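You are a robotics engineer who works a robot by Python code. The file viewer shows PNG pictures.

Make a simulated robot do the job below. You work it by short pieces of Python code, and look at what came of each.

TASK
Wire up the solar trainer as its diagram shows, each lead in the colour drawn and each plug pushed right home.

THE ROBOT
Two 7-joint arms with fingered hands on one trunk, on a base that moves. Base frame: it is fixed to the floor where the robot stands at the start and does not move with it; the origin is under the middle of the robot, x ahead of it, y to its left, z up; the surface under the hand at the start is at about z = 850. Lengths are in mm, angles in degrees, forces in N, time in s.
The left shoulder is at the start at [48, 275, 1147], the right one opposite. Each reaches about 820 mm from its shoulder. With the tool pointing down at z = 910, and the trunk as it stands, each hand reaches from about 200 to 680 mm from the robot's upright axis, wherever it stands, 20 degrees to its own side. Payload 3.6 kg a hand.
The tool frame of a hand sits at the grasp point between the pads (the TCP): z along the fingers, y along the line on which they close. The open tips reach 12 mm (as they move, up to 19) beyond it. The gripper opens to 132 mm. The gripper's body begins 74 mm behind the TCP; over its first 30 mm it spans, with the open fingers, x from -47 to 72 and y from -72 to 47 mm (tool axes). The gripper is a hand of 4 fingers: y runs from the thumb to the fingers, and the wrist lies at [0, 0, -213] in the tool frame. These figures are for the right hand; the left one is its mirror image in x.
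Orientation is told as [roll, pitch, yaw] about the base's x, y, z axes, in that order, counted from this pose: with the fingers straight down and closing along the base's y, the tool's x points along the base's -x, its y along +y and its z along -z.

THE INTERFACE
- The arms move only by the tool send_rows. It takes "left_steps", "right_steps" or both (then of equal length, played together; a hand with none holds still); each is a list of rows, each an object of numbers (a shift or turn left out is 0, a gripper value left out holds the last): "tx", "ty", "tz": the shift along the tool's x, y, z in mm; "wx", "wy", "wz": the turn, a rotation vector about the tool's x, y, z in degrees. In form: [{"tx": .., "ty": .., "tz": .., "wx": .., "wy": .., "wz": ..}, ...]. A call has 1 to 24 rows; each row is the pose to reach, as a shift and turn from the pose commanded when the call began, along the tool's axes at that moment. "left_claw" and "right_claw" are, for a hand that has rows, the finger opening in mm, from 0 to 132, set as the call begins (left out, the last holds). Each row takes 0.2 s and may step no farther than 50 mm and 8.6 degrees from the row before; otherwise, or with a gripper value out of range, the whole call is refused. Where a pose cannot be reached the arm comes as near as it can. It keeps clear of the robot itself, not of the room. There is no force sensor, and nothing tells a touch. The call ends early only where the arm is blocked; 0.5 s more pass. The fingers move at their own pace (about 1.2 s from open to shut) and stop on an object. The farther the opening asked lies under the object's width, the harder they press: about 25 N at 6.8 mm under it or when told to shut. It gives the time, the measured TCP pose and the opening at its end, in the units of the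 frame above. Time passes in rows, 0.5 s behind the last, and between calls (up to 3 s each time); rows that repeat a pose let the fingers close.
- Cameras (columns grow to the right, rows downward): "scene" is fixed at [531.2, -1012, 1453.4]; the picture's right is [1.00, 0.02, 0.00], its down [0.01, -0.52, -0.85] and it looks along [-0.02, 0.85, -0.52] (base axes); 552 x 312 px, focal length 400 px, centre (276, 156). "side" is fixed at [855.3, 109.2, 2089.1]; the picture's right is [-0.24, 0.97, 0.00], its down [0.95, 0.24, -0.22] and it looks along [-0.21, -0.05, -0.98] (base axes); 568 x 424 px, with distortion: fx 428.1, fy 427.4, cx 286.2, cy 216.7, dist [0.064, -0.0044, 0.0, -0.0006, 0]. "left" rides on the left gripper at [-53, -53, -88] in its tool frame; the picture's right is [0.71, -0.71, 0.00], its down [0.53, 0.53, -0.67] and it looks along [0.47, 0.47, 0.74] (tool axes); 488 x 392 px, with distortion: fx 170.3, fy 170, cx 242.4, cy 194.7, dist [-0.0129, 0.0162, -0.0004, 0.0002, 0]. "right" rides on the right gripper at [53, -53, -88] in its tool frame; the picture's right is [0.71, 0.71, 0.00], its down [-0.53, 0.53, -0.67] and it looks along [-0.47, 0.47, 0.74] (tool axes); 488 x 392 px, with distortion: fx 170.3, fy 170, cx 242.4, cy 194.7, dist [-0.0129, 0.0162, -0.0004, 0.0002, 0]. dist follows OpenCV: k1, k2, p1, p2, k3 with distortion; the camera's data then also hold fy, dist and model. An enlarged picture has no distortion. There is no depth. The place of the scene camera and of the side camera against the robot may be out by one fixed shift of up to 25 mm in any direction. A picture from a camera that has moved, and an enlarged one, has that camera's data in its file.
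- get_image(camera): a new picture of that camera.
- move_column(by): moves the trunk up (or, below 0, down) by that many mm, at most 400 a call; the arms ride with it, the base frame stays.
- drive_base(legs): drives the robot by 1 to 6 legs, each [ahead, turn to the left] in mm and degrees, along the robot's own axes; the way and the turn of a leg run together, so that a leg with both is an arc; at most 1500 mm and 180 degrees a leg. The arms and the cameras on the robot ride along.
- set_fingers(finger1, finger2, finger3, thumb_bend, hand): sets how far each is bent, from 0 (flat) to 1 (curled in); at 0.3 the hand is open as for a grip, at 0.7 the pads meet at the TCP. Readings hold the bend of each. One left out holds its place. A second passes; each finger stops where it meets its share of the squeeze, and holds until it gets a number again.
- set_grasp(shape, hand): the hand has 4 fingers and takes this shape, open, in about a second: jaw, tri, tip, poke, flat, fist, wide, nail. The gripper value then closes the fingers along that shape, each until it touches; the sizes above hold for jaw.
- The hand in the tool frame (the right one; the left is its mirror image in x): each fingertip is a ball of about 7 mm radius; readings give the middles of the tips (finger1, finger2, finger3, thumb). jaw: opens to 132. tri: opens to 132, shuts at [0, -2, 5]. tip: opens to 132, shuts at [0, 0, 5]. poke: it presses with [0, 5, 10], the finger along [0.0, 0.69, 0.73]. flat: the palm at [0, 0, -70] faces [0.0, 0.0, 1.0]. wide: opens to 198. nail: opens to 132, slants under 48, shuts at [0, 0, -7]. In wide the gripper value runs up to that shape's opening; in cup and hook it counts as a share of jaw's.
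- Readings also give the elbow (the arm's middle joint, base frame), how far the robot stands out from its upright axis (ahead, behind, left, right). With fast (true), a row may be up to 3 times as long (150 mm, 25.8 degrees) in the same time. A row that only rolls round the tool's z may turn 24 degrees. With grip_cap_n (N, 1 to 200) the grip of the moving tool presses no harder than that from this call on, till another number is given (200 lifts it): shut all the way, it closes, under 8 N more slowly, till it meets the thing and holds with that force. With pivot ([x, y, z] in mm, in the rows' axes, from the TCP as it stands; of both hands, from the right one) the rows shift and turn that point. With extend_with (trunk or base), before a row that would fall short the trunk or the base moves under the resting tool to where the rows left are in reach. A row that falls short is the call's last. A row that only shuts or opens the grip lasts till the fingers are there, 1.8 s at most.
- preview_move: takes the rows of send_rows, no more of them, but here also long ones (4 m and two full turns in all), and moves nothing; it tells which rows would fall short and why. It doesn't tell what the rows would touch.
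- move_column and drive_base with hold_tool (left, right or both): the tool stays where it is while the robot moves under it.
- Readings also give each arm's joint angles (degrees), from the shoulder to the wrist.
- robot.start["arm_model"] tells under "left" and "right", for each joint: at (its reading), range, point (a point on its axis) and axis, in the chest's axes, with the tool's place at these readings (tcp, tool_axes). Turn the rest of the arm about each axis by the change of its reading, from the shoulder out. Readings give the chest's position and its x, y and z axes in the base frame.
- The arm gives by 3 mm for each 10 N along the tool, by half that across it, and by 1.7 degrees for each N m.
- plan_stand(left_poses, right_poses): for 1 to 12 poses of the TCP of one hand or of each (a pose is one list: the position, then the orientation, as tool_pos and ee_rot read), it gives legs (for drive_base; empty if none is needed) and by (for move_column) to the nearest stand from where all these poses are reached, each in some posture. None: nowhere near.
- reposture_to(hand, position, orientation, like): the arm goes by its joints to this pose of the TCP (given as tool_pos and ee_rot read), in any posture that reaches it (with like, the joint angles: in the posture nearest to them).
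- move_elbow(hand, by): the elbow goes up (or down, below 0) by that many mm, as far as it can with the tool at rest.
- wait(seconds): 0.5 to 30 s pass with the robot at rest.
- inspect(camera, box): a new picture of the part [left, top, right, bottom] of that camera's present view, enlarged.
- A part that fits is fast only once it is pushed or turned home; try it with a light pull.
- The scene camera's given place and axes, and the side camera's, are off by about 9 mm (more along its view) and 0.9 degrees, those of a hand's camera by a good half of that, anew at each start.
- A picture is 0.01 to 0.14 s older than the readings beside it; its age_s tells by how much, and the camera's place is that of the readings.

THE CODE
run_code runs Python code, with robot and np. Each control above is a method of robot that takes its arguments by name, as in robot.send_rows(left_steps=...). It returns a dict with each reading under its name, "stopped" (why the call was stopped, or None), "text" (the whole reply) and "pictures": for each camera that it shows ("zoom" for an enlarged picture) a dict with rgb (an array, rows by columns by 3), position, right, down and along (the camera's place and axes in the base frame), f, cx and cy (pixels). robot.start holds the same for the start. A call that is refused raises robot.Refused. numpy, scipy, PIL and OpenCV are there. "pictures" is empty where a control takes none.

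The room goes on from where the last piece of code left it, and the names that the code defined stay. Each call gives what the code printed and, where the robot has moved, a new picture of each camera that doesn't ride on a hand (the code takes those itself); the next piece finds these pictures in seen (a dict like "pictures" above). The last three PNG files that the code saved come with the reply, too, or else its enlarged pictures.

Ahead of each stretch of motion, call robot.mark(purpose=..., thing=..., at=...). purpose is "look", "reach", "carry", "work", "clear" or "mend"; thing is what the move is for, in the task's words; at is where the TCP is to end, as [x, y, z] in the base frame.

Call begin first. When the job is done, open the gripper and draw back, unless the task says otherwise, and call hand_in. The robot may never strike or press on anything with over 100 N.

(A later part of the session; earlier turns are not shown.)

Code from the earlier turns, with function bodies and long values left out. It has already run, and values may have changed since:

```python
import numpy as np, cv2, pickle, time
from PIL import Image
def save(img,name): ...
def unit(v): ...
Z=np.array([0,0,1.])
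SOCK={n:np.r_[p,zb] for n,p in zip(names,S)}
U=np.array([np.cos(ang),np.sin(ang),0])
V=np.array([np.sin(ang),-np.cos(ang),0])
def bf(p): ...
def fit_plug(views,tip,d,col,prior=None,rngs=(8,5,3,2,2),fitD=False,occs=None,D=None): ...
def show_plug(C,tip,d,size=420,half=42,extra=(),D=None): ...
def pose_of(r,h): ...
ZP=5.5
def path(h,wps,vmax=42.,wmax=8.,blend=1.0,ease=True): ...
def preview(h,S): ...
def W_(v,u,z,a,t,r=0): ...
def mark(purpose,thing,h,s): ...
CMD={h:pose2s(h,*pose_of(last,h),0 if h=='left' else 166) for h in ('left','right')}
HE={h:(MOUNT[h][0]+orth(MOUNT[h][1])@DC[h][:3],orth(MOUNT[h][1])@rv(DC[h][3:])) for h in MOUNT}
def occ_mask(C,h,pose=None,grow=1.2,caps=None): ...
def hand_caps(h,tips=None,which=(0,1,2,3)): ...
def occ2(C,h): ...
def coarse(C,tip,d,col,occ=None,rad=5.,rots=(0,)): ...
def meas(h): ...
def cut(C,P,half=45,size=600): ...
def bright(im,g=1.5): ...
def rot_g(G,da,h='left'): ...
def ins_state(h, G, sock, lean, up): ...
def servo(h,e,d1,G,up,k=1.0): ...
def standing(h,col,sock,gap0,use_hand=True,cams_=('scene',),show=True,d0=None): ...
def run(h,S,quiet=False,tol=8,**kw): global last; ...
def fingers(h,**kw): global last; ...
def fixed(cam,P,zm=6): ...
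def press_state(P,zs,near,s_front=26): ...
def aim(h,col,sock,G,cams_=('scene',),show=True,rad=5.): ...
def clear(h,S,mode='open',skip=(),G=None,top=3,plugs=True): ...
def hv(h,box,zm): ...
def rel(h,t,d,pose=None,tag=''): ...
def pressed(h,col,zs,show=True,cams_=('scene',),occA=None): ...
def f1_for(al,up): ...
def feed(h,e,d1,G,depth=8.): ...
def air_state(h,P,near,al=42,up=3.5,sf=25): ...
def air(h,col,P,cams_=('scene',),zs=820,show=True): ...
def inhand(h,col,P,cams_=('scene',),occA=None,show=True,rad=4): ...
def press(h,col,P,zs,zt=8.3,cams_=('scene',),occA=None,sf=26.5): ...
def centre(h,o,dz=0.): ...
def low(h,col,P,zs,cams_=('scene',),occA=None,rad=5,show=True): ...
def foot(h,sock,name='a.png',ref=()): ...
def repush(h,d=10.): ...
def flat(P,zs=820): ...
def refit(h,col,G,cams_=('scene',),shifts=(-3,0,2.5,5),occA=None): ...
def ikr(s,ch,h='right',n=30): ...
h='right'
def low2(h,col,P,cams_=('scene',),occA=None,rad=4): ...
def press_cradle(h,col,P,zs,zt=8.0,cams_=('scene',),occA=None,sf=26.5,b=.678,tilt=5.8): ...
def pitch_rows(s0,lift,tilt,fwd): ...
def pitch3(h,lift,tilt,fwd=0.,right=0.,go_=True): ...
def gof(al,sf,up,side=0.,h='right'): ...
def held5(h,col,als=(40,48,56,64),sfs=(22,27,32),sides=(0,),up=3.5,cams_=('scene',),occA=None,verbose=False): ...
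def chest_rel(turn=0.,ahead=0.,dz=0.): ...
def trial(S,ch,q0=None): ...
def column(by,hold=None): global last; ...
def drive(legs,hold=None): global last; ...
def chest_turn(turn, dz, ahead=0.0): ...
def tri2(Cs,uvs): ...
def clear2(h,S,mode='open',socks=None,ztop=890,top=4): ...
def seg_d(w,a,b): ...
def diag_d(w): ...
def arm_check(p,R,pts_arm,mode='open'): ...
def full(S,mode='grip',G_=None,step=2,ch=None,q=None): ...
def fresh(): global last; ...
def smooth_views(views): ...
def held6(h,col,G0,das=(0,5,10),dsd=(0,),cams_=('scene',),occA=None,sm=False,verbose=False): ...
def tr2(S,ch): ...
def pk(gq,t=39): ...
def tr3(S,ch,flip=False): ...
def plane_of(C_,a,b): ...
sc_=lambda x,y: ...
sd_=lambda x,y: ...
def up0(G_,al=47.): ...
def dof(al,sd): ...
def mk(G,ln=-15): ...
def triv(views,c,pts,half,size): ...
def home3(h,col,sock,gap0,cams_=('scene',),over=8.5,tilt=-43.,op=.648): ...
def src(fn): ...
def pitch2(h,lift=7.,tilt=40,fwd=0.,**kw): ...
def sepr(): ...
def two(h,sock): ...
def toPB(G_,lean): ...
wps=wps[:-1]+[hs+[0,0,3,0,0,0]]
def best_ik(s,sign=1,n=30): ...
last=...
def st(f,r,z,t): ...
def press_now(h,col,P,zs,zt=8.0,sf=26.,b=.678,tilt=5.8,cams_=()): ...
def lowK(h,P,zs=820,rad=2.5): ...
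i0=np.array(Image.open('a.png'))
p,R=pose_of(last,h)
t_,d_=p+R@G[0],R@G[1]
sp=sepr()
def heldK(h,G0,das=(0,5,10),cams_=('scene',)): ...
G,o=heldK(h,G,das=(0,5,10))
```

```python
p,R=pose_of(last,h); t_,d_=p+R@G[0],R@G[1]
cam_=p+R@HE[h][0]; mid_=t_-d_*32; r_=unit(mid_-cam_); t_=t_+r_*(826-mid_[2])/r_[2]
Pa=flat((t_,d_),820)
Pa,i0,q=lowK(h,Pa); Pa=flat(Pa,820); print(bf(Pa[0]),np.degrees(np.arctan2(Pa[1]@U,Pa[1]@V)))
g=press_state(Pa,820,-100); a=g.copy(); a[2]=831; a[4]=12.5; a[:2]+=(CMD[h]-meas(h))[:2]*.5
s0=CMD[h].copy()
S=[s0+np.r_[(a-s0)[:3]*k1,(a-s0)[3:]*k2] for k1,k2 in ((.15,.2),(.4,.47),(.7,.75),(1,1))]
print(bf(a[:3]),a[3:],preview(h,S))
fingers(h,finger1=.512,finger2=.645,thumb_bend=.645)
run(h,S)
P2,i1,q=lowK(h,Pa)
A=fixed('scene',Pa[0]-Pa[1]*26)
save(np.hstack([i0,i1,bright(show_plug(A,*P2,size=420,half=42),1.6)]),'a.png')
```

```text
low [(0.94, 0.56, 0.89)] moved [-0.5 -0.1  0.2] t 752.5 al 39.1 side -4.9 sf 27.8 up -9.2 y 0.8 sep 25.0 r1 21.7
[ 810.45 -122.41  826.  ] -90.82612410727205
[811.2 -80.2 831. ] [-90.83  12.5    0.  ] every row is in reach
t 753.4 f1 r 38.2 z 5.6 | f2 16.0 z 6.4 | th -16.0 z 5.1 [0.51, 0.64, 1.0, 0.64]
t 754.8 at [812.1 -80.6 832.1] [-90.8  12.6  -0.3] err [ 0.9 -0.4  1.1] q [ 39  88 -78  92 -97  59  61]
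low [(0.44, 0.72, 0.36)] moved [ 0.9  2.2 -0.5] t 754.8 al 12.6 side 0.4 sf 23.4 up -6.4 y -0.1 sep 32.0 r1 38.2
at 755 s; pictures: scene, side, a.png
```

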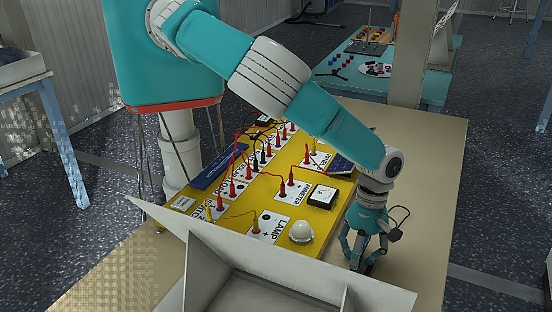

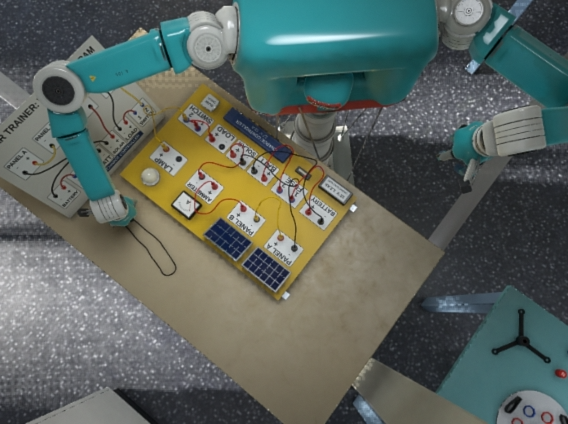

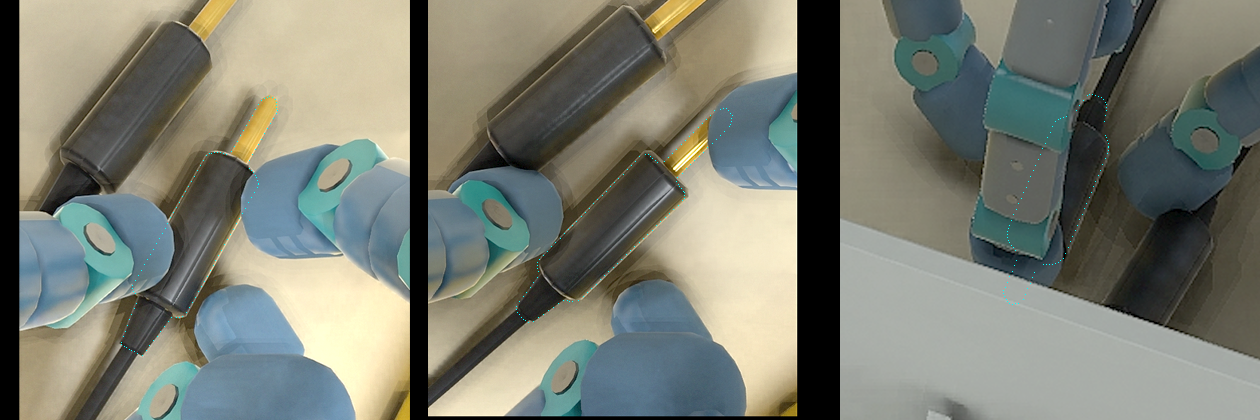

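```python
Pa=flat(P2,820)
G,o=press_now(h,'K',Pa,820,zt=7.8,sf=26.8,b=.678,tilt=5.6); sp=sepr(); print(up0(G,o['al']))
save(bright(np.array(Image.open('a.png')),1.5),'a.png')
```

```text
t 756.0 at [811.  -77.3 828.8] [-91.4   5.6  -0.1] err [-0.4 -0.3  1.9] q [ 36  91 -77  92 -91  51  56]
t 757.3 f1 r 40.0 z 4.9 | f2 10.9 z 4.6 | th -11.7 z 5.1 [0.5, 0.67, 1.0, 0.67]
pressed(14) [(0.52, 0.49, 0.64)] t 757.3 al 20.1 side -1.3 sf 25.4 up 3.6 y 1.0 sep 22.6 r1 40.0
t 757.3 sep 22.6 mid -0.4 [[40.0, 0.4, 4.9], [-0.8, 10.9, 4.6], [0.2, -11.7, 5.1]]
4.88
at 758 s; pictures: scene, side, a.png
```

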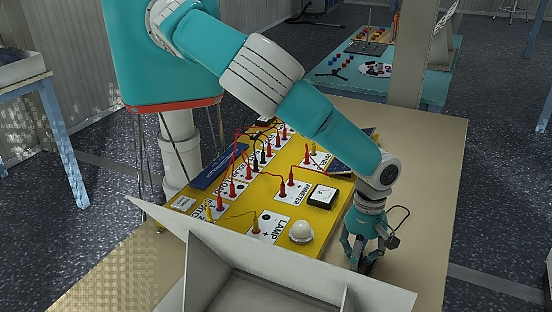

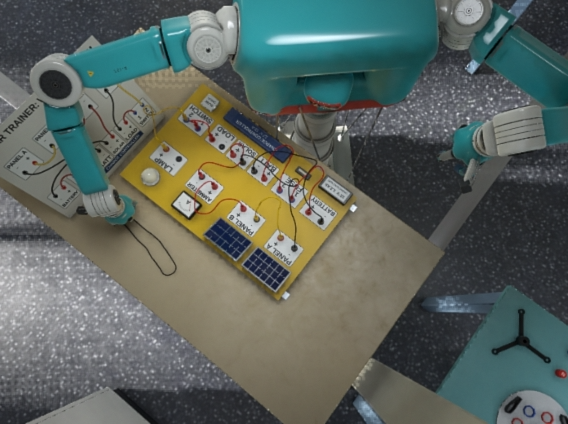

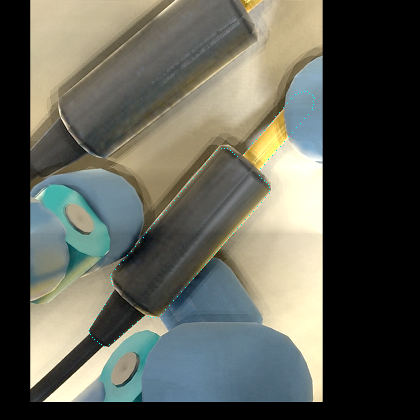

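```python
pitch2(h,6,40); sepr()
G,o=held6(h,'K',gof(38,26,3.3),das=(-8,0,8),cams_=()); print(up0(G,o['al'])); i0=np.array(Image.open('a.png'))
assert o['up']>1.5
fingers(h,finger1=.61); sepr()
G,o=held6(h,'K',G,das=(3,8,12),cams_=()); print(up0(G,o['al']))
save(bright(np.hstack([i0,np.array(Image.open('a.png'))]),1.5),'a.png')
def toLAMP(G_,lean=32):
    hs=ins_state(h,G_,'LAMP-',lean,8); a=hs.copy(); a[2]+=22
    return [W_(811,-70,880,-86,34),W_(790,-52,945,-58,14),W_(722,-46,972,-20,-12),W_(640,-56,962,14,-32),a,hs],hs
wps,hs=toLAMP(gof(47,26,4))
S=path(h,[CMD[h].copy()]+wps,vmax=36,blend=.7); o_=full(S,'grip',gof(47,26,4),step=2); print(len(S),preview(h,S[:23]),clear2(h,S,'grip'))
```

```text
t 759.2 at [811.7 -76.9 832. ] [-91.1  39.8  -0.1] err [ 0.3  0.2 -0.9] q [  48   72  -85   83 -109   87   71]
t 759.2 sep 24.1 mid 0.4 [[38.4, -0.3, 6.4], [-0.2, 12.4, 5.5], [0.2, -11.7, 5.1]]
held6 [(0.93, 0.56, 0.86)] t 759.2 al 38.2 side -0.2 sf 28.6 up -8.8 y 1.3 sep 24.1 r1 38.4
-5.43
Traceback (most recent call last):
  File "code412", line 3, in <module>
    assert o['up']>1.5
           ^^^^^^^^^^^
AssertionError
at 759 s; pictures: scene, side, a.png
```

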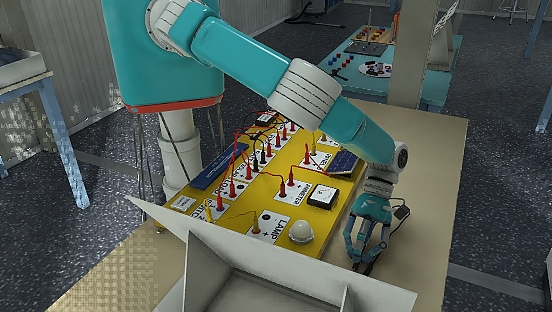

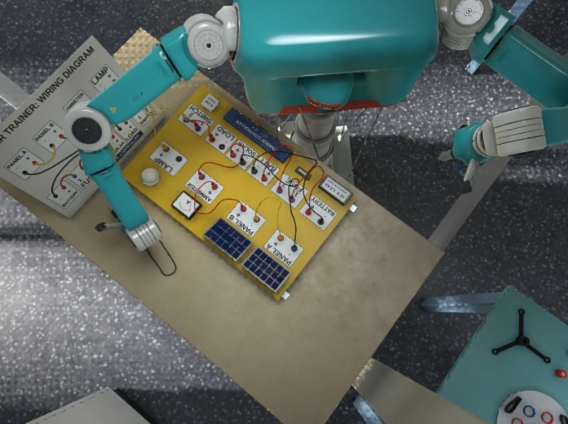

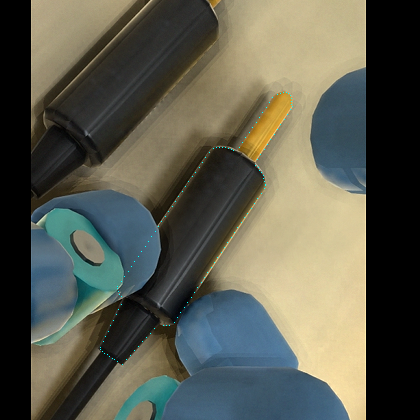

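```python
caps=hand_caps(h)
for i,(a_,b_,r_) in enumerate(caps): print(i,np.round(a_),np.round(b_),r_)
def segd(P_,a_,b_):
    a_=np.array(a_,float); b_=np.array(b_,float); t=np.clip((P_-a_)@(b_-a_)/((b_-a_)@(b_-a_)),0,1); return np.linalg.norm(P_-a_-np.outer(t,b_-a_),axis=1)
for al in (20,30,38,45,52):
    t_,d_=gof(al,26,4.); P_=np.array([t_-d_*k for k in np.arange(50,120,3.)])
    print(al,[round(float((segd(P_,*caps[i][:2])-caps[i][2]-1.8).min()),1) for i in (6,7,8)])
p,R=pose_of(last,h)
A=fixed('scene',p+R@np.array([-20,0,-15.])); save(bright(cut(A,p+R@np.array([-20,0,-15.]),70,700),1.8),'a.png')
B=hv(h,[150,120,330,300],3.5); save(bright(B['rgb'],1.5),'b.png')
```

```text
0 [ 35.   0. -75.] [ 54.   0. -37.] 8.5
1 [ 54.   0. -37.] [49.  0. -9.] 7.5
2 [49.  0. -9.] [38.  0.  6.] 7.5
3 [  0.  35. -75.] [  0.  39. -32.] 8.5
4 [  0.  39. -32.] [ 0. 26. -7.] 7.5
5 [ 0. 26. -7.] [ 0. 12.  6.] 7.5
6 [-35.  -0. -75.] [-26.  -0. -33.] 8.5
7 [-26.  -0. -33.] [  2.   0. -28.] 7.5
8 [  2.   0. -28.] [ 17.   0. -39.] 7.5
9 [ -0. -35. -75.] [ -0. -39. -32.] 8.5
10 [ -0. -39. -32.] [ -0. -26.  -7.] 7.5
11 [ -0. -26.  -7.] [  0. -12.   5.] 7.5
20 [12.5, 13.5, 18.8]
30 [5.6, 6.6, 16.6]
38 [-0.5, 0.5, 14.2]
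45 [-5.7, -4.7, 11.7]
52 [-9.7, -8.8, 8.8]
at 759 s; pictures: a.png, b.png
```

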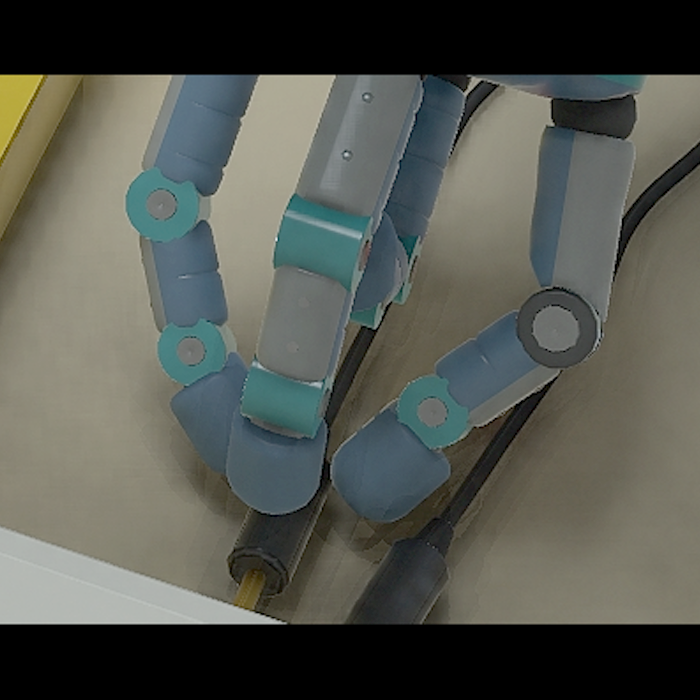

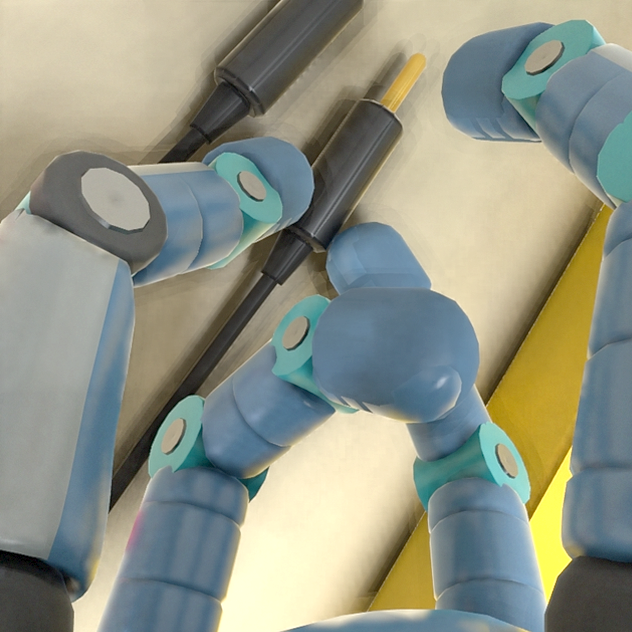

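```python
def repick(h,G,near):
    p,R=pose_of(last,h); t_,d_=p+R@G[0],R@G[1]
    cam_=p+R@HE[h][0]; mid_=t_-d_*32; r_=unit(mid_-cam_); t_=t_+r_*(826-mid_[2])/r_[2]
    P,i0,q=lowK(h,flat((t_,d_),820)); P=flat(P,820); print(bf(P[0]),np.degrees(np.arctan2(P[1]@U,P[1]@V)))
    g=press_state(P,820,near); a=g.copy(); a[2]=831; a[4]=12.5; a[:2]+=(CMD[h]-meas(h))[:2]*.5
    s0=CMD[h].copy(); S=[s0+np.r_[(a-s0)[:3]*k1,(a-s0)[3:]*k2] for k1,k2 in ((.15,.2),(.4,.47),(.7,.75),(1,1))]
    assert 'every row' in preview(h,S)
    fingers(h,finger1=.512,finger2=.645,thumb_bend=.645); run(h,S)
    P2,i1,q=lowK(h,P); save(np.hstack([i0,i1]),'a.png'); return flat(P2,820),q
Pa,q=repick(h,G,-95)
```

```text
low [(0.86, 0.51, 0.3)] moved [-0.4  0.2 -0.1] t 759.2 al 39.6 side 0.5 sf 28.0 up -6.4 y 0.1 sep 24.1 r1 38.4
[ 810.01 -120.75  826.  ] -91.6553058176736
t 760.2 f1 r 38.4 z 6.4 | f2 16.3 z 5.0 | th -17.3 z 5.5 [0.51, 0.64, 1.0, 0.64]
t 761.5 at [810.9 -79.8 830.9] [-91.7  12.6  -0. ] err [-0.2 -0.9 -0.1] q [ 38  88 -77  92 -97  59  62]
low [(0.28, 0.43, 0.3)] moved [-1.7  0.5 -0.3] t 761.5 al 12.7 side 0.1 sf 24.1 up -5.5 y 1.8 sep 33.6 r1 38.4
at 761 s; pictures: scene, side, a.png
```

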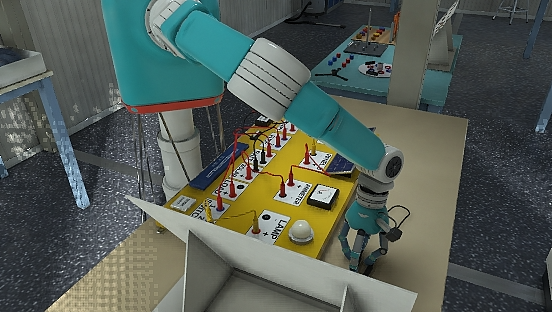

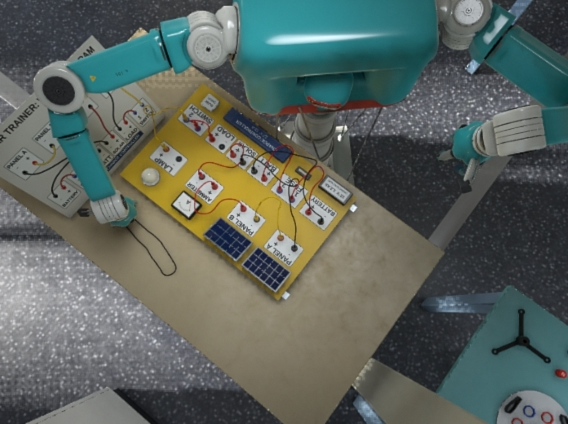

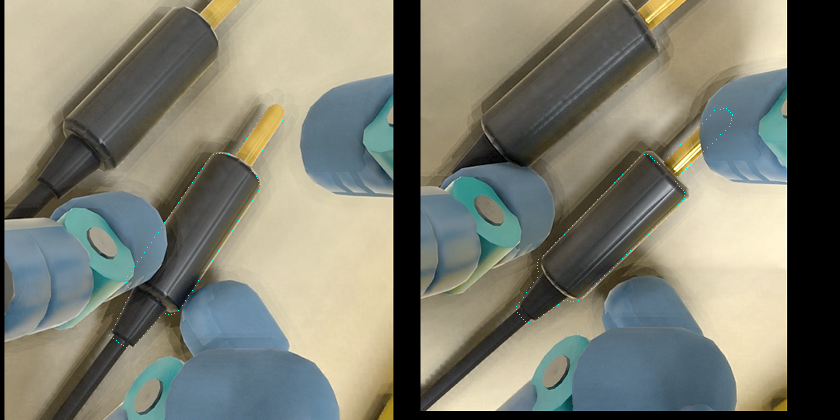

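```python
Pa=(Pa[0]+V*.4,Pa[1])
G,o=press_now(h,'K',Pa,820,zt=8.0,sf=26.,b=.685); sepr(); i0=np.array(Image.open('a.png'))
fingers(h,finger2=.6755,thumb_bend=.6755); sp=sepr()
G,o=pressed(h,'K',820,cams_=()); print(up0(G,o['al']))
save(bright(np.hstack([i0,np.array(Image.open('a.png'))]),1.5),'a.png')
```

```text
t 762.3 at [810.1 -77.8 827.1] [-91.8   5.8  -0.2] err [-0.2 -0.4 -0.9] q [ 35  91 -76  92 -92  52  56]
t 763.8 f1 r 38.2 z 4.9 | f2 8.3 z 4.3 | th -10.0 z 4.7 [0.51, 0.69, 1.0, 0.68]
pressed(14) [(0.01, 0.37, 0.74)] t 763.8 al 20.3 side -1.2 sf 27.0 up 5.2 y 0.8 sep 18.3 r1 38.2
t 763.8 sep 18.3 mid -0.8 [[38.2, -0.3, 4.9], [0.2, 8.3, 4.3], [0.8, -10.0, 4.7]]
t 765.1 f1 r 37.6 z 5.0 | f2 11.0 z 4.7 | th -11.9 z 4.7 [0.52, 0.67, 1.0, 0.67]
t 765.1 sep 22.9 mid -0.5 [[37.6, -0.2, 5.0], [0.0, 11.0, 4.7], [-0.2, -11.9, 4.7]]
pressed(14) [(0.18, 0.65, 0.79)] t 765.1 al 19.4 side -0.6 sf 27.4 up 2.7 y 0.7 sep 22.9 r1 37.6
3.57
at 765 s; pictures: scene, side, a.png
```

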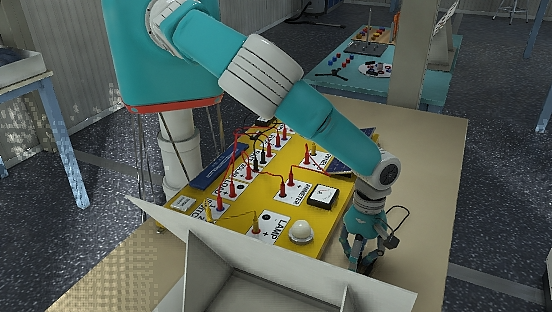

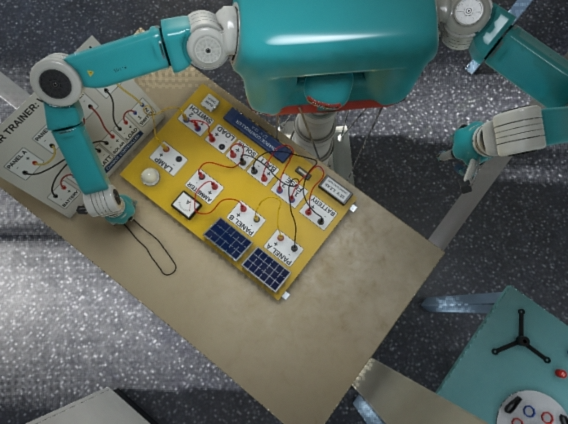

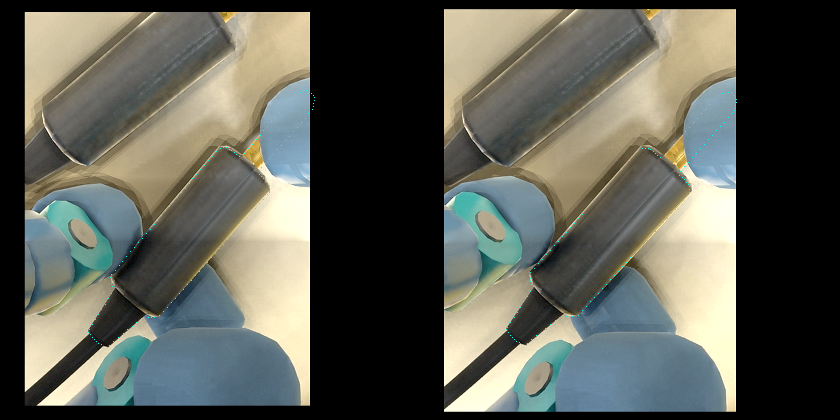

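```python
pitch2(h,6,35); sepr()
G,o=held6(h,'K',gof(34,27,2.5),das=(-8,0,8),cams_=()); print(up0(G,o['al']))
i0=np.array(Image.open('a.png')); p,R=pose_of(last,h); t_,d_=p+R@G[0],R@G[1]
save(bright(np.hstack([i0]+[show_plug(fixed(c,t_-d_*26),t_,d_,size=420,half=38) for c in ('scene',)]),1.5),'a.png')
```

```text
t 766.9 at [809.7 -77.7 833.6] [-91.8  35.    0.2] err [-0.6 -0.3 -0.5] q [  46   75  -83   85 -108   82   71]
t 766.9 sep 22.9 mid -0.5 [[37.8, 0.0, 5.5], [0.0, 11.0, 4.7], [-0.2, -11.9, 4.7]]
held6 [(0.56, 0.8, 0.8)] t 766.9 al 36.3 side 0.0 sf 27.4 up 3.1 y 0.6 sep 22.9 r1 37.8
3.53
at 767 s; pictures: scene, side, a.png
```

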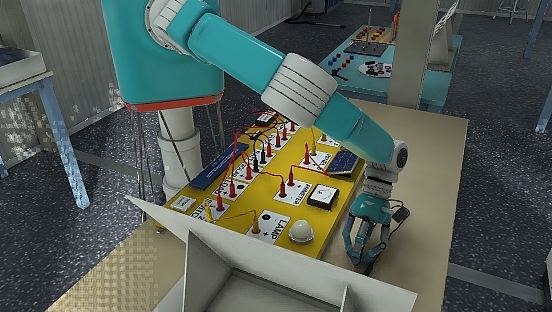

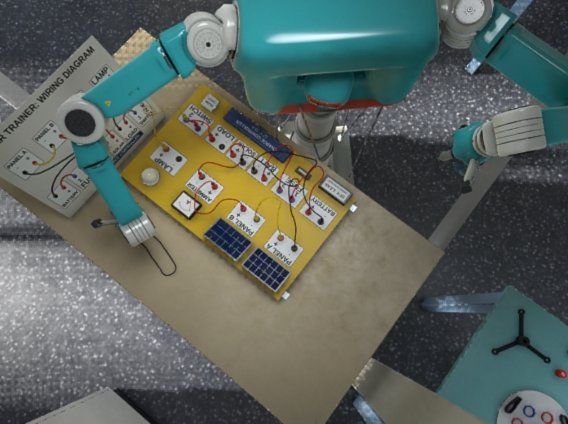

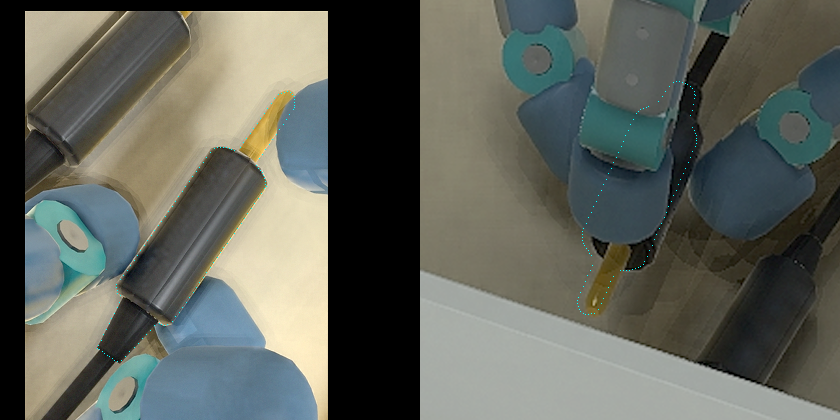

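```python
fingers(h,finger1=.604); sepr()
G,o=held6(h,'K',G,das=(3,8,12),cams_=()); print(up0(G,o['al']))
i0=np.array(Image.open('a.png')); p,R=pose_of(last,h); t_,d_=p+R@G[0],R@G[1]
save(bright(np.hstack([i0]+[show_plug(fixed(c,t_-d_*26),t_,d_,size=420,half=38) for c in ('scene',)]),1.5),'a.png')
def toLAMP(G_,lean=32):
    hs=ins_state(h,G_,'LAMP-',lean,8); a=hs.copy(); a[2]+=22
    return [W_(810,-70,880,-86,30),W_(790,-52,945,-58,11),W_(722,-46,972,-20,-14),W_(640,-56,962,14,-34),a,hs],hs
wps,hs=toLAMP(G)
S=path(h,[CMD[h].copy()]+wps,vmax=36,blend=.7); o_=full(S,'grip',G,step=2); print(len(S),preview(h,S[:23]),clear2(h,S,'grip'))
```

```text
t 767.9 f1 r 22.3 z 5.4 | f2 11.0 z 4.7 | th -11.9 z 4.7 [0.6, 0.67, 1.0, 0.67]
t 767.9 sep 22.9 mid -0.5 [[22.3, 0.5, 5.4], [0.0, 11.0, 4.7], [-0.2, -11.9, 4.7]]
held6 [(0.79, 0.57, 0.58)] t 767.9 al 45.8 side 0.5 sf 27.3 up 2.7 y 0.7 sep 22.9 r1 22.3
3.36
rows 21 max err 0.0 min margin 28
[810 -75 851] [-90.  33.] [  48   78  -84   89 -107   81   70] 0.0 [221. 111.] [ 687 -143 1217]
[804 -65 899] [-78.  24.] [  50   90  -82  103 -106   75   62] 0.0 [235. 139.] [ 670 -181 1267]
[795 -57 928] [-65.  16.] [  49   99  -80  111 -103   67   48] 0.0 [242. 159.] [ 648 -209 1301]
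[780 -51 949] [-52.   7.] [ 48 106 -78 114 -94  59  29] 0.0 [233. 173.] [ 627 -228 1326]
[757 -49 958] [-40.  -1.] [ 47 110 -78 115 -82  54   7] 0.0 [222. 180.] [ 612 -238 1341]
[734 -47 967] [-27.  -9.] [ 46 112 -78 114 -70  56 -15] 0.0 [211. 186.] [ 607 -241 1346]
[707 -48 970] [-14. -18.] [ 45 111 -77 113 -63  62 -32] 0.0 [189. 184.] [ 610 -239 1343]
[675 -52 966] [ -1. -25.] [ 44 108 -77 113 -61  69 -43] 0.0 [163. 179.] [ 619 -234 1332]
[643 -56 961] [ 13. -33.] [ 44 104 -77 114 -63  77 -50] 0.0 [137. 176.] [ 632 -225 1316]
[605 -63 936] [ 26. -41.] [ 43  97 -79 116 -69  82 -53] 0.0 [105. 160.] [ 650 -210 1284]
[587 -66 901] [ 32. -44.] [ 41  90 -82 114 -74  82 -54] 0.0 [ 89. 141.] [ 663 -194 1252]
[587 -66 901] [ 32. -44.] [ 41  90 -82 114 -74  82 -54] 0.0 [ 89. 141.] [ 663 -194 1252]
min loop/diag [ 89. 111.] [(8.0, 'board', 19, 'pin'), (27.4, 'LAMP+', 19, 'c5'), (33.8, 'lamp', 15, 'pin')]
21 every row is in reach [(27.8, 'LAMP+ cable', 'c4'), (30.8, 'LAMP+', 'c5'), (37.1, 'AM- cable', 'c9'), (50.5, 'AM-', 'c9')]
at 768 s; pictures: scene, side, a.png
```

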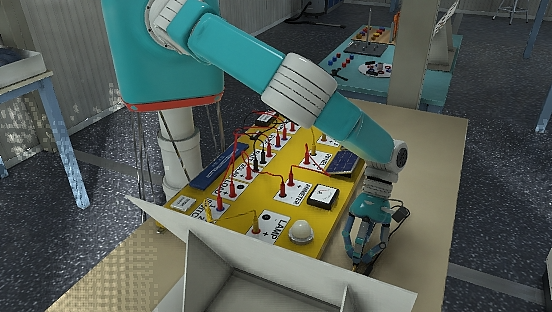

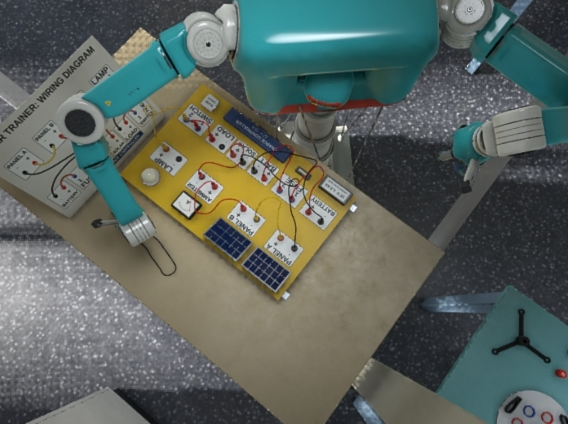

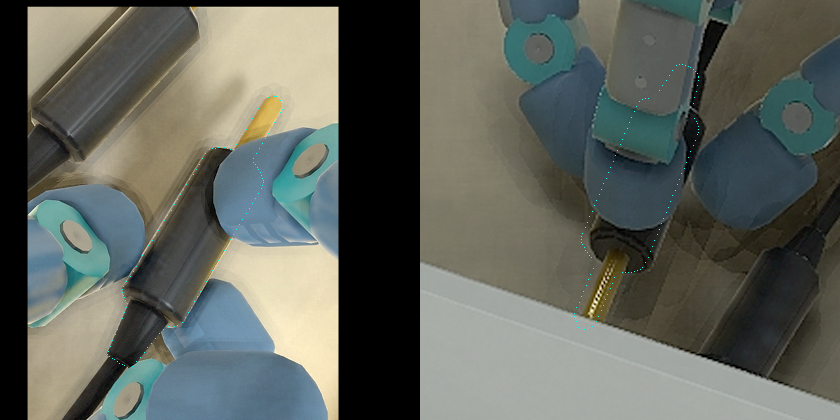

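```python
def pin_px():
    im=hv(h,[203,100,301,222],4.9)['rgb'].astype(int); m=(im[...,0]-im[...,2]>75)&(im[...,0]>100); m[:120]=0; m[262:]=0; m[:,:235]=0; m[:,400:]=0
    ys,xs=np.nonzero(m); return im.astype(np.uint8),(np.array([xs.mean(),ys.mean(),ys.min(),len(ys)]) if len(ys)>50 else None)
ia,pa=pin_px()
mark('carry','black lead (lamp - to load -)',h,hs)
S1=path(h,[CMD[h].copy(),W_(810,-70,880,-86,30),W_(800,-60,915,-72,19)],vmax=30,blend=.7)
run(h,S1); sp=sepr(); ib,pb=pin_px(); print(pa,pb)
save(bright(np.hstack([ia,ib]),1.4),'b.png')
if pb is not None and np.abs(pa[:2]-pb[:2]).max()<22 and 21<sp<24.5:
    S=path(h,[CMD[h].copy()]+wps[1:],vmax=36,blend=.7); assert 'every row' in preview(h,S)
    run(h,S); sepr()
    e,d1,G2,views=aim(h,'K','LAMP-',G)
    c_=SOCK['LAMP-']+Z*32
    save(np.hstack([bright(cut(C,c_,42,700),1.5) for C in views]),'b.png')
```

```text
t 769.3 at [799.1 -60.4 914.8] [-71.9  19.1   0.2] err [-0.9 -0.4 -0.2] q [  47   96  -78  108 -104   71   55]
t 769.3 sep 22.9 mid -0.5 [[22.3, 0.5, 5.4], [0.0, 11.0, 4.7], [-0.2, -11.9, 4.7]]
[ 329.66  204.29  173.   1648.  ] [ 351.09  204.73  182.   1174.  ]
t 773.2 at [586.7 -66.6 901.1] [ 32.  -44.3   0.3] err [-0.6 -0.3  0.4] q [ 44  91 -85 115 -73  82 -54]
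t 773.2 sep 20.6 mid -1.6 [[22.3, 0.5, 5.4], [1.3, 8.7, 4.2], [-0.2, -11.9, 4.7]]
t 773.2 pnp [ 1.5  1.1 -0.1] 5 | tip-socket [ 2.58 -5.59  9.75] lean [ 2.2 -8.9] [(0.43, 0.53, 0.56), (1.0, 0.5, 0.59)] | in hand [30.9  5.5 33.6] shift [-1.2  4.9 -0.3] off [ 2.4  0.3 -2.2]
at 773 s; pictures: scene, side, a.png, b.png
```

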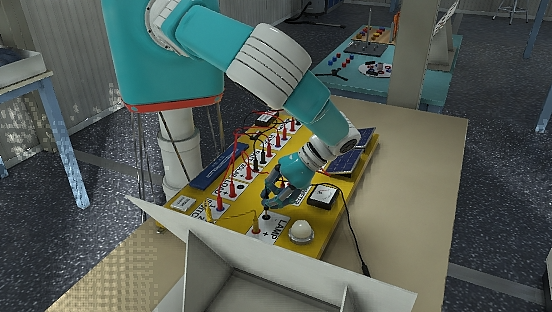

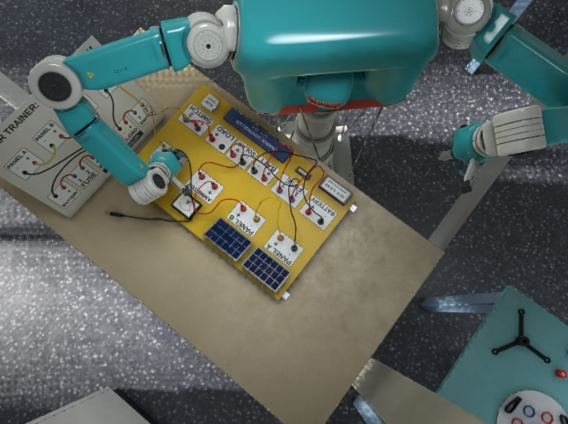

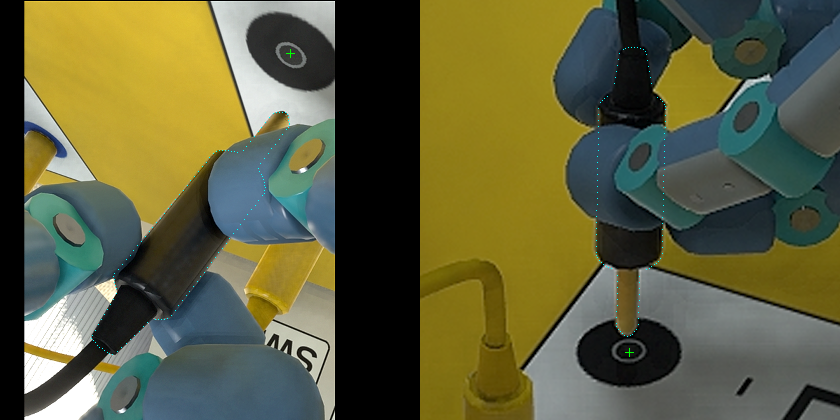

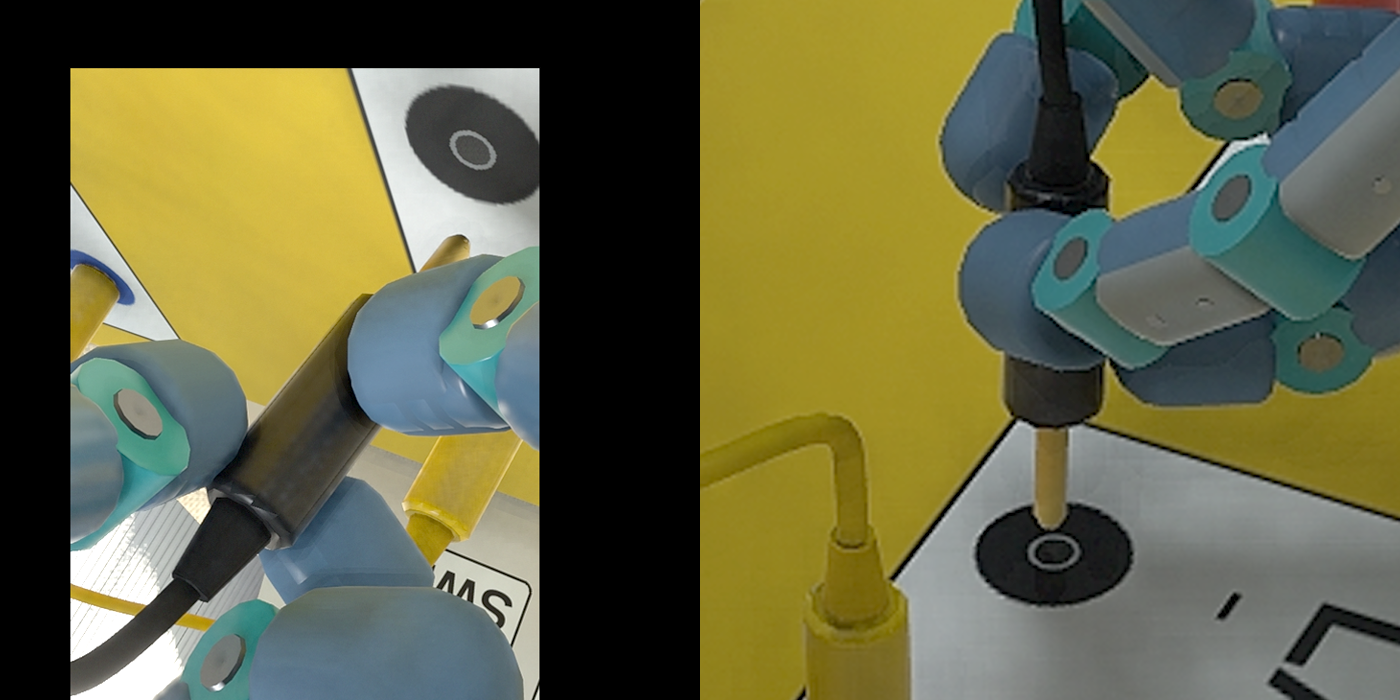

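```python
tp,r1=triv(views,c_,[(466,236),(350,529)],42,700); bt,r2=triv(views,c_,[(188,587),(360,97)],42,700); sk,r3=triv(views,c_,[(473,150),(353,551)],42,700)
d2=unit(tp-bt); print(bf(tp-sk),r1,r2,r3,np.degrees(bf(d2)[:2]),np.linalg.norm(tp-bt),bf(e))
e2=(e+(tp-sk))/2; d3=unit(d1+d2); assert np.linalg.norm(e2-e)<1.5
G=G2; s1=servo(h,e2,d3,G,4.8); lo=s1-[0,0,12.3,0,0,0]; print(s1[3:],clear(h,[lo],'grip',top=3),clear2(h,[lo],'open'))
mid=(CMD[h]+s1)/2; mid[2]+=.5
pv=preview(h,[mid,s1,lo]); assert 'every row' in pv
mark('work','black plug into lamp -',h,lo)
run(h,[mid,s1]); sepr()
e,d1,G2,views=aim(h,'K','LAMP-',G,rad=2.5)
save(np.hstack([bright(cut(C,c_,42,700),1.5) for C in views]),'b.png')
```

```text
[ 2.47 -5.47  8.62] [0.2, 0.2] [0.24, 0.24] [0.2, 0.2] [ 2.17 -8.99] 58.93718831881251 [ 2.58 -5.59  9.75]
[ 32.24 -41.26   9.18] [(13.3, 'board', 0, 'c2'), (21.6, 'LAMP+', 0, 'c4'), (24.1, 'lamp', 0, 'c3')] [(19.0, 'LAMP+', 'c5'), (22.8, 'LAMP+ cable', 'c5'), (37.1, 'AM- cable', 'c9'), (45.9, 'AM-', 'c9')]
t 774.0 at [587.1 -67.7 898.3] [ 32.  -41.3   9.2] err [ 0.7 -0.4  1.9] q [ 41  94 -84 114 -69  76 -65]
t 774.0 sep 20.6 mid -1.6 [[22.3, 0.5, 5.4], [1.3, 8.7, 4.2], [-0.2, -11.9, 4.7]]
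t 774.0 pnp [ 0.7 -0.5  0.7] 6 | tip-socket [0.38 0.25 5.43] lean [0.5 0.3] [(0.45, 0.55, 0.66), (0.75, 0.26, 0.0)] | in hand [31.   5.6 33.5] shift [ 0.1  0.1 -0.1] off [ 2.4  0.3 -2.2]
at 774 s; pictures: scene, side, a.png, b.png
```

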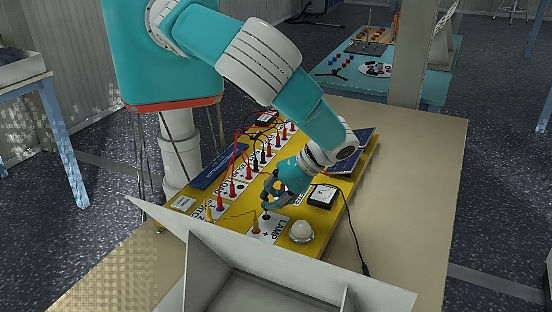

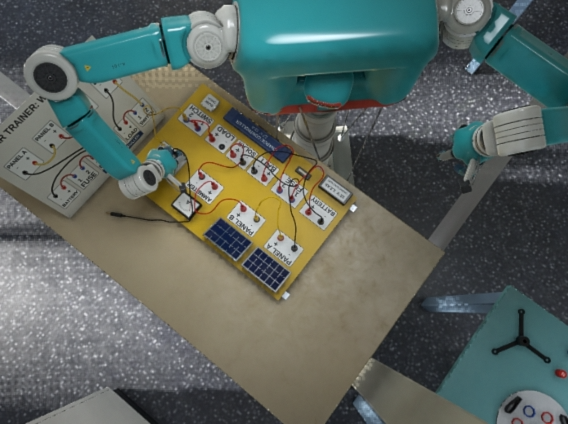

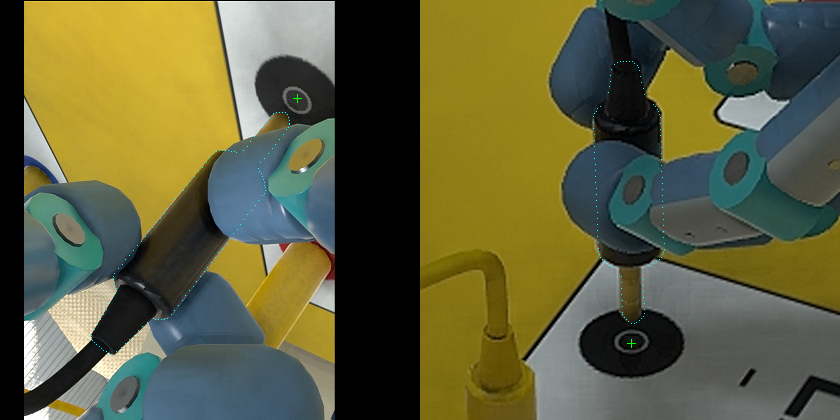

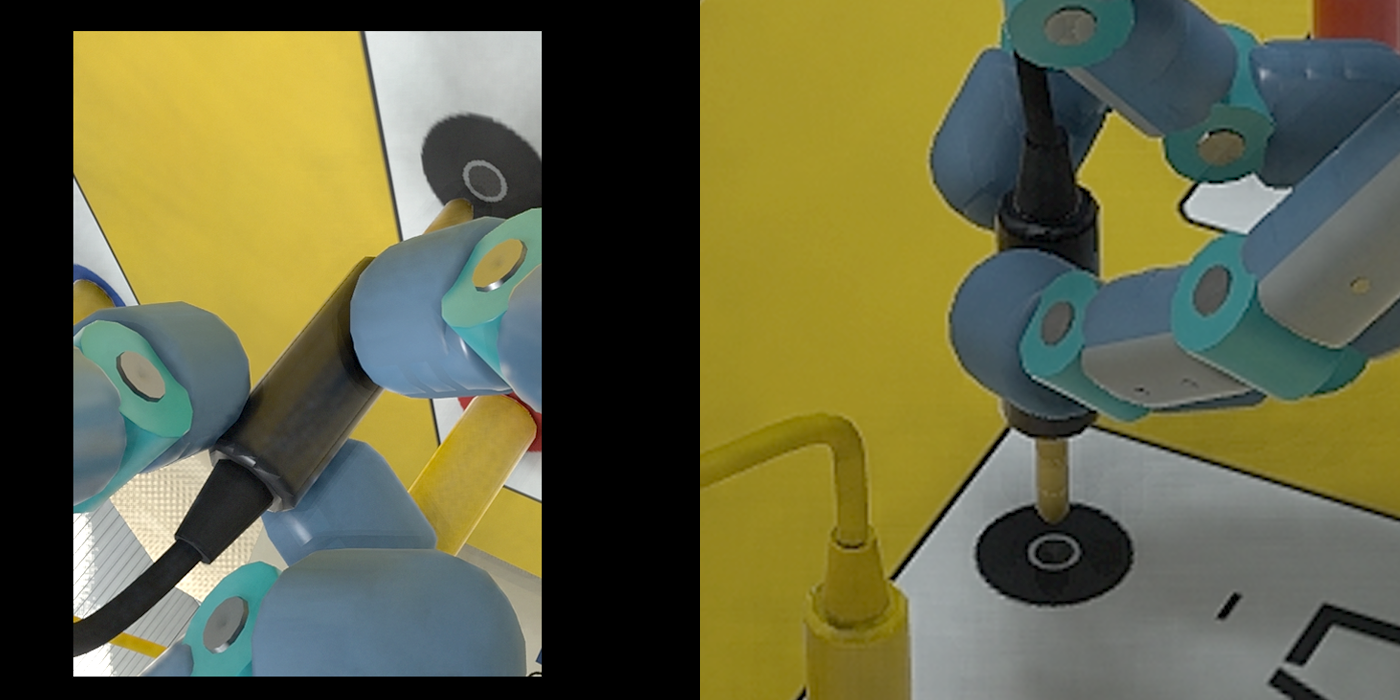

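```python
tp,r1=triv(views,c_,[(470,200),(353,521)],42,700); sk,r3=triv(views,c_,[(485,181),(353,551)],42,700)
print(bf(tp-sk),r1,r3,bf(e)); e2=(e+(tp-sk))/2; assert np.linalg.norm(e2-e)<1.
G=G2
feed(h,e2,d1,G,depth=8.); sepr()
t1,d1,gap,_=standing(h,'K','LAMP-',10.5)
```

```text
[0.06 0.39 4.29] [0.39, 0.39] [0.17, 0.17] [0.38 0.25 5.43]
t 775.6 at [586.8 -66.8 884.1] [ 32.  -41.9   9.1] err [0.3 0.7 0.5] q [ 40  92 -84 112 -70  75 -65]
t 775.6 sep 20.4 mid -2.2 [[22.3, 0.5, 5.4], [1.3, 8.0, 2.2], [-0.7, -12.4, 3.5]]
t 775.6 LAMP- gap 11.73 lean [2.07 3.03] [(0.03, 0.37, 0.75), (0.43, 0.42, 0.74)] pinch rel. socket [-3.23 -3.   34.55]
at 776 s; pictures: scene, side, a.png
```

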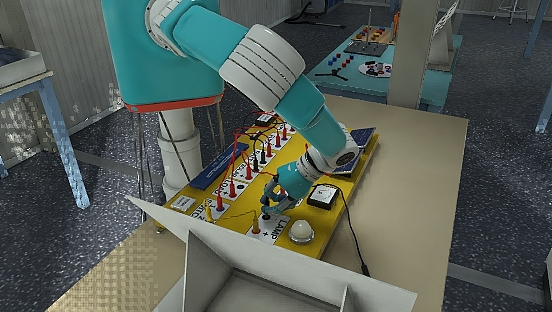

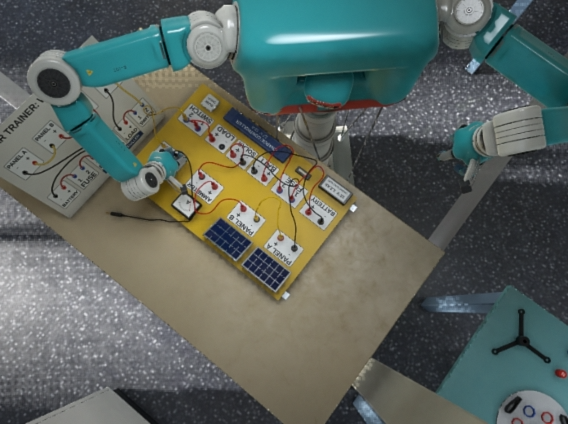

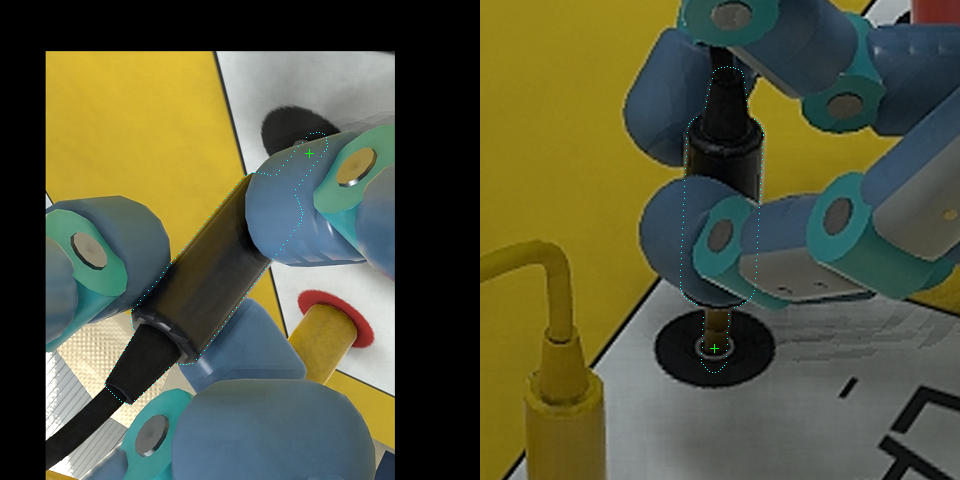

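```python
gap=home3(h,'K','LAMP-',gap,over=8.5,tilt=-43,op=.65)
foot(h,'LAMP-','b.png',ref=('LAMP+',))
```

```text
t 776.7 f1 r 29.9 z 4.8 | f2 15.9 z 4.0 | th -15.4 z 5.2 [0.56, 0.65, 1.0, 0.64]
t 776.7 LAMP- gap 11.75 lean [-0.66  3.16] [(0.08, 0.65, 0.76), (0.04, 0.47, 0.63)] pinch rel. socket [-3.61 -3.01 34.21]
t 777.5 LAMP- gap 11.90 lean [-1.87  8.17] [(0.41, 0.74, 0.41), (0.5, 0.54, 0.18)] pinch rel. socket [-0.4   1.74 51.09]
Traceback (most recent call last):
  File "code421", line 1, in <module>
    gap=home3(h,'K','LAMP-',gap,over=8.5,tilt=-43,op=.65)
AssertionError: plug not standing
at 778 s; pictures: scene, side, a.png
```

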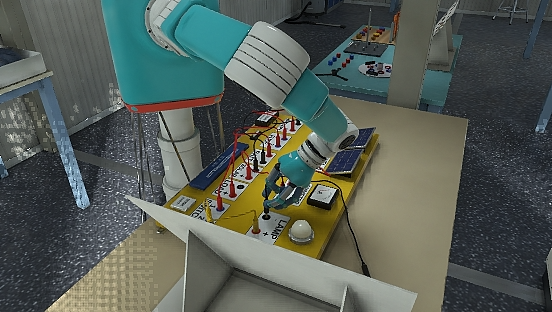

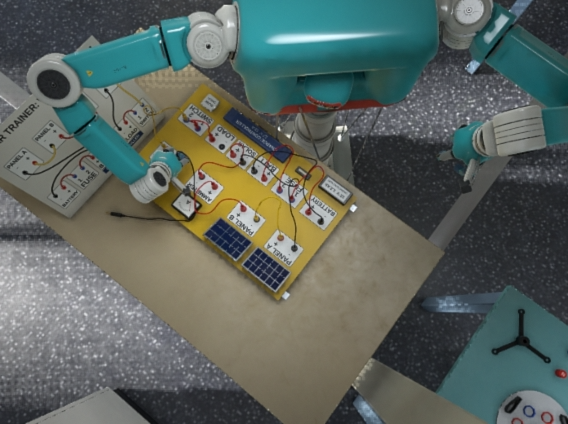

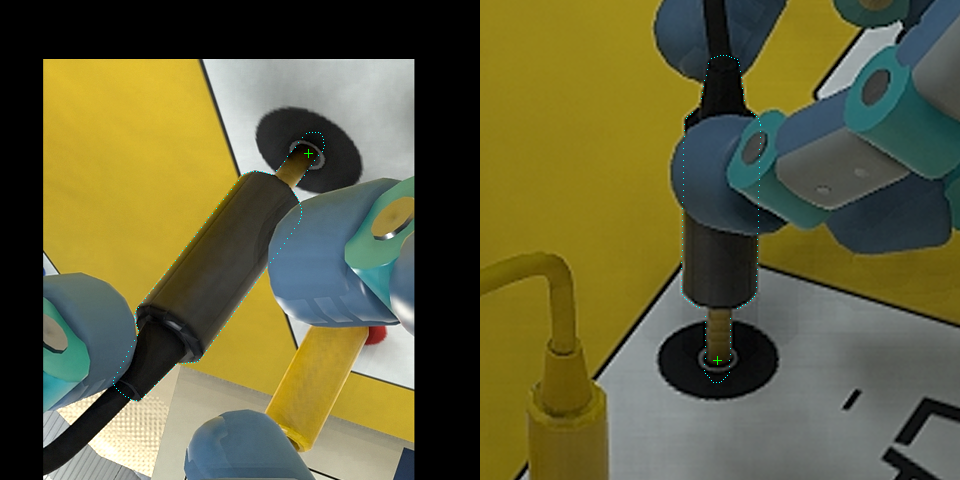

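```python
fingers(h,finger2=.695,thumb_bend=.695)
t1,d1,gap,(p,R)=standing(h,'K','LAMP-',11.8)
pc=p+R[:,2]*ZP; off=pc-(t1-d1*54.8); print(bf(off), bf(t1-d1*54.8-SOCK['LAMP-']))
```

```text
t 778.7 f1 r 29.9 z 4.8 | f2 8.1 z 5.0 | th -8.9 z 4.8 [0.56, 0.69, 1.0, 0.69]
t 778.7 LAMP- gap 12.16 lean [0.86 3.75] [(0.48, 0.55, 0.27), (0.52, 0.61, 0.0)] pinch rel. socket [-0.47  1.45 50.99]
[-1.23 -1.95  0.12] [ 0.76  3.4  50.87]
at 779 s; pictures: scene, side, a.png
```

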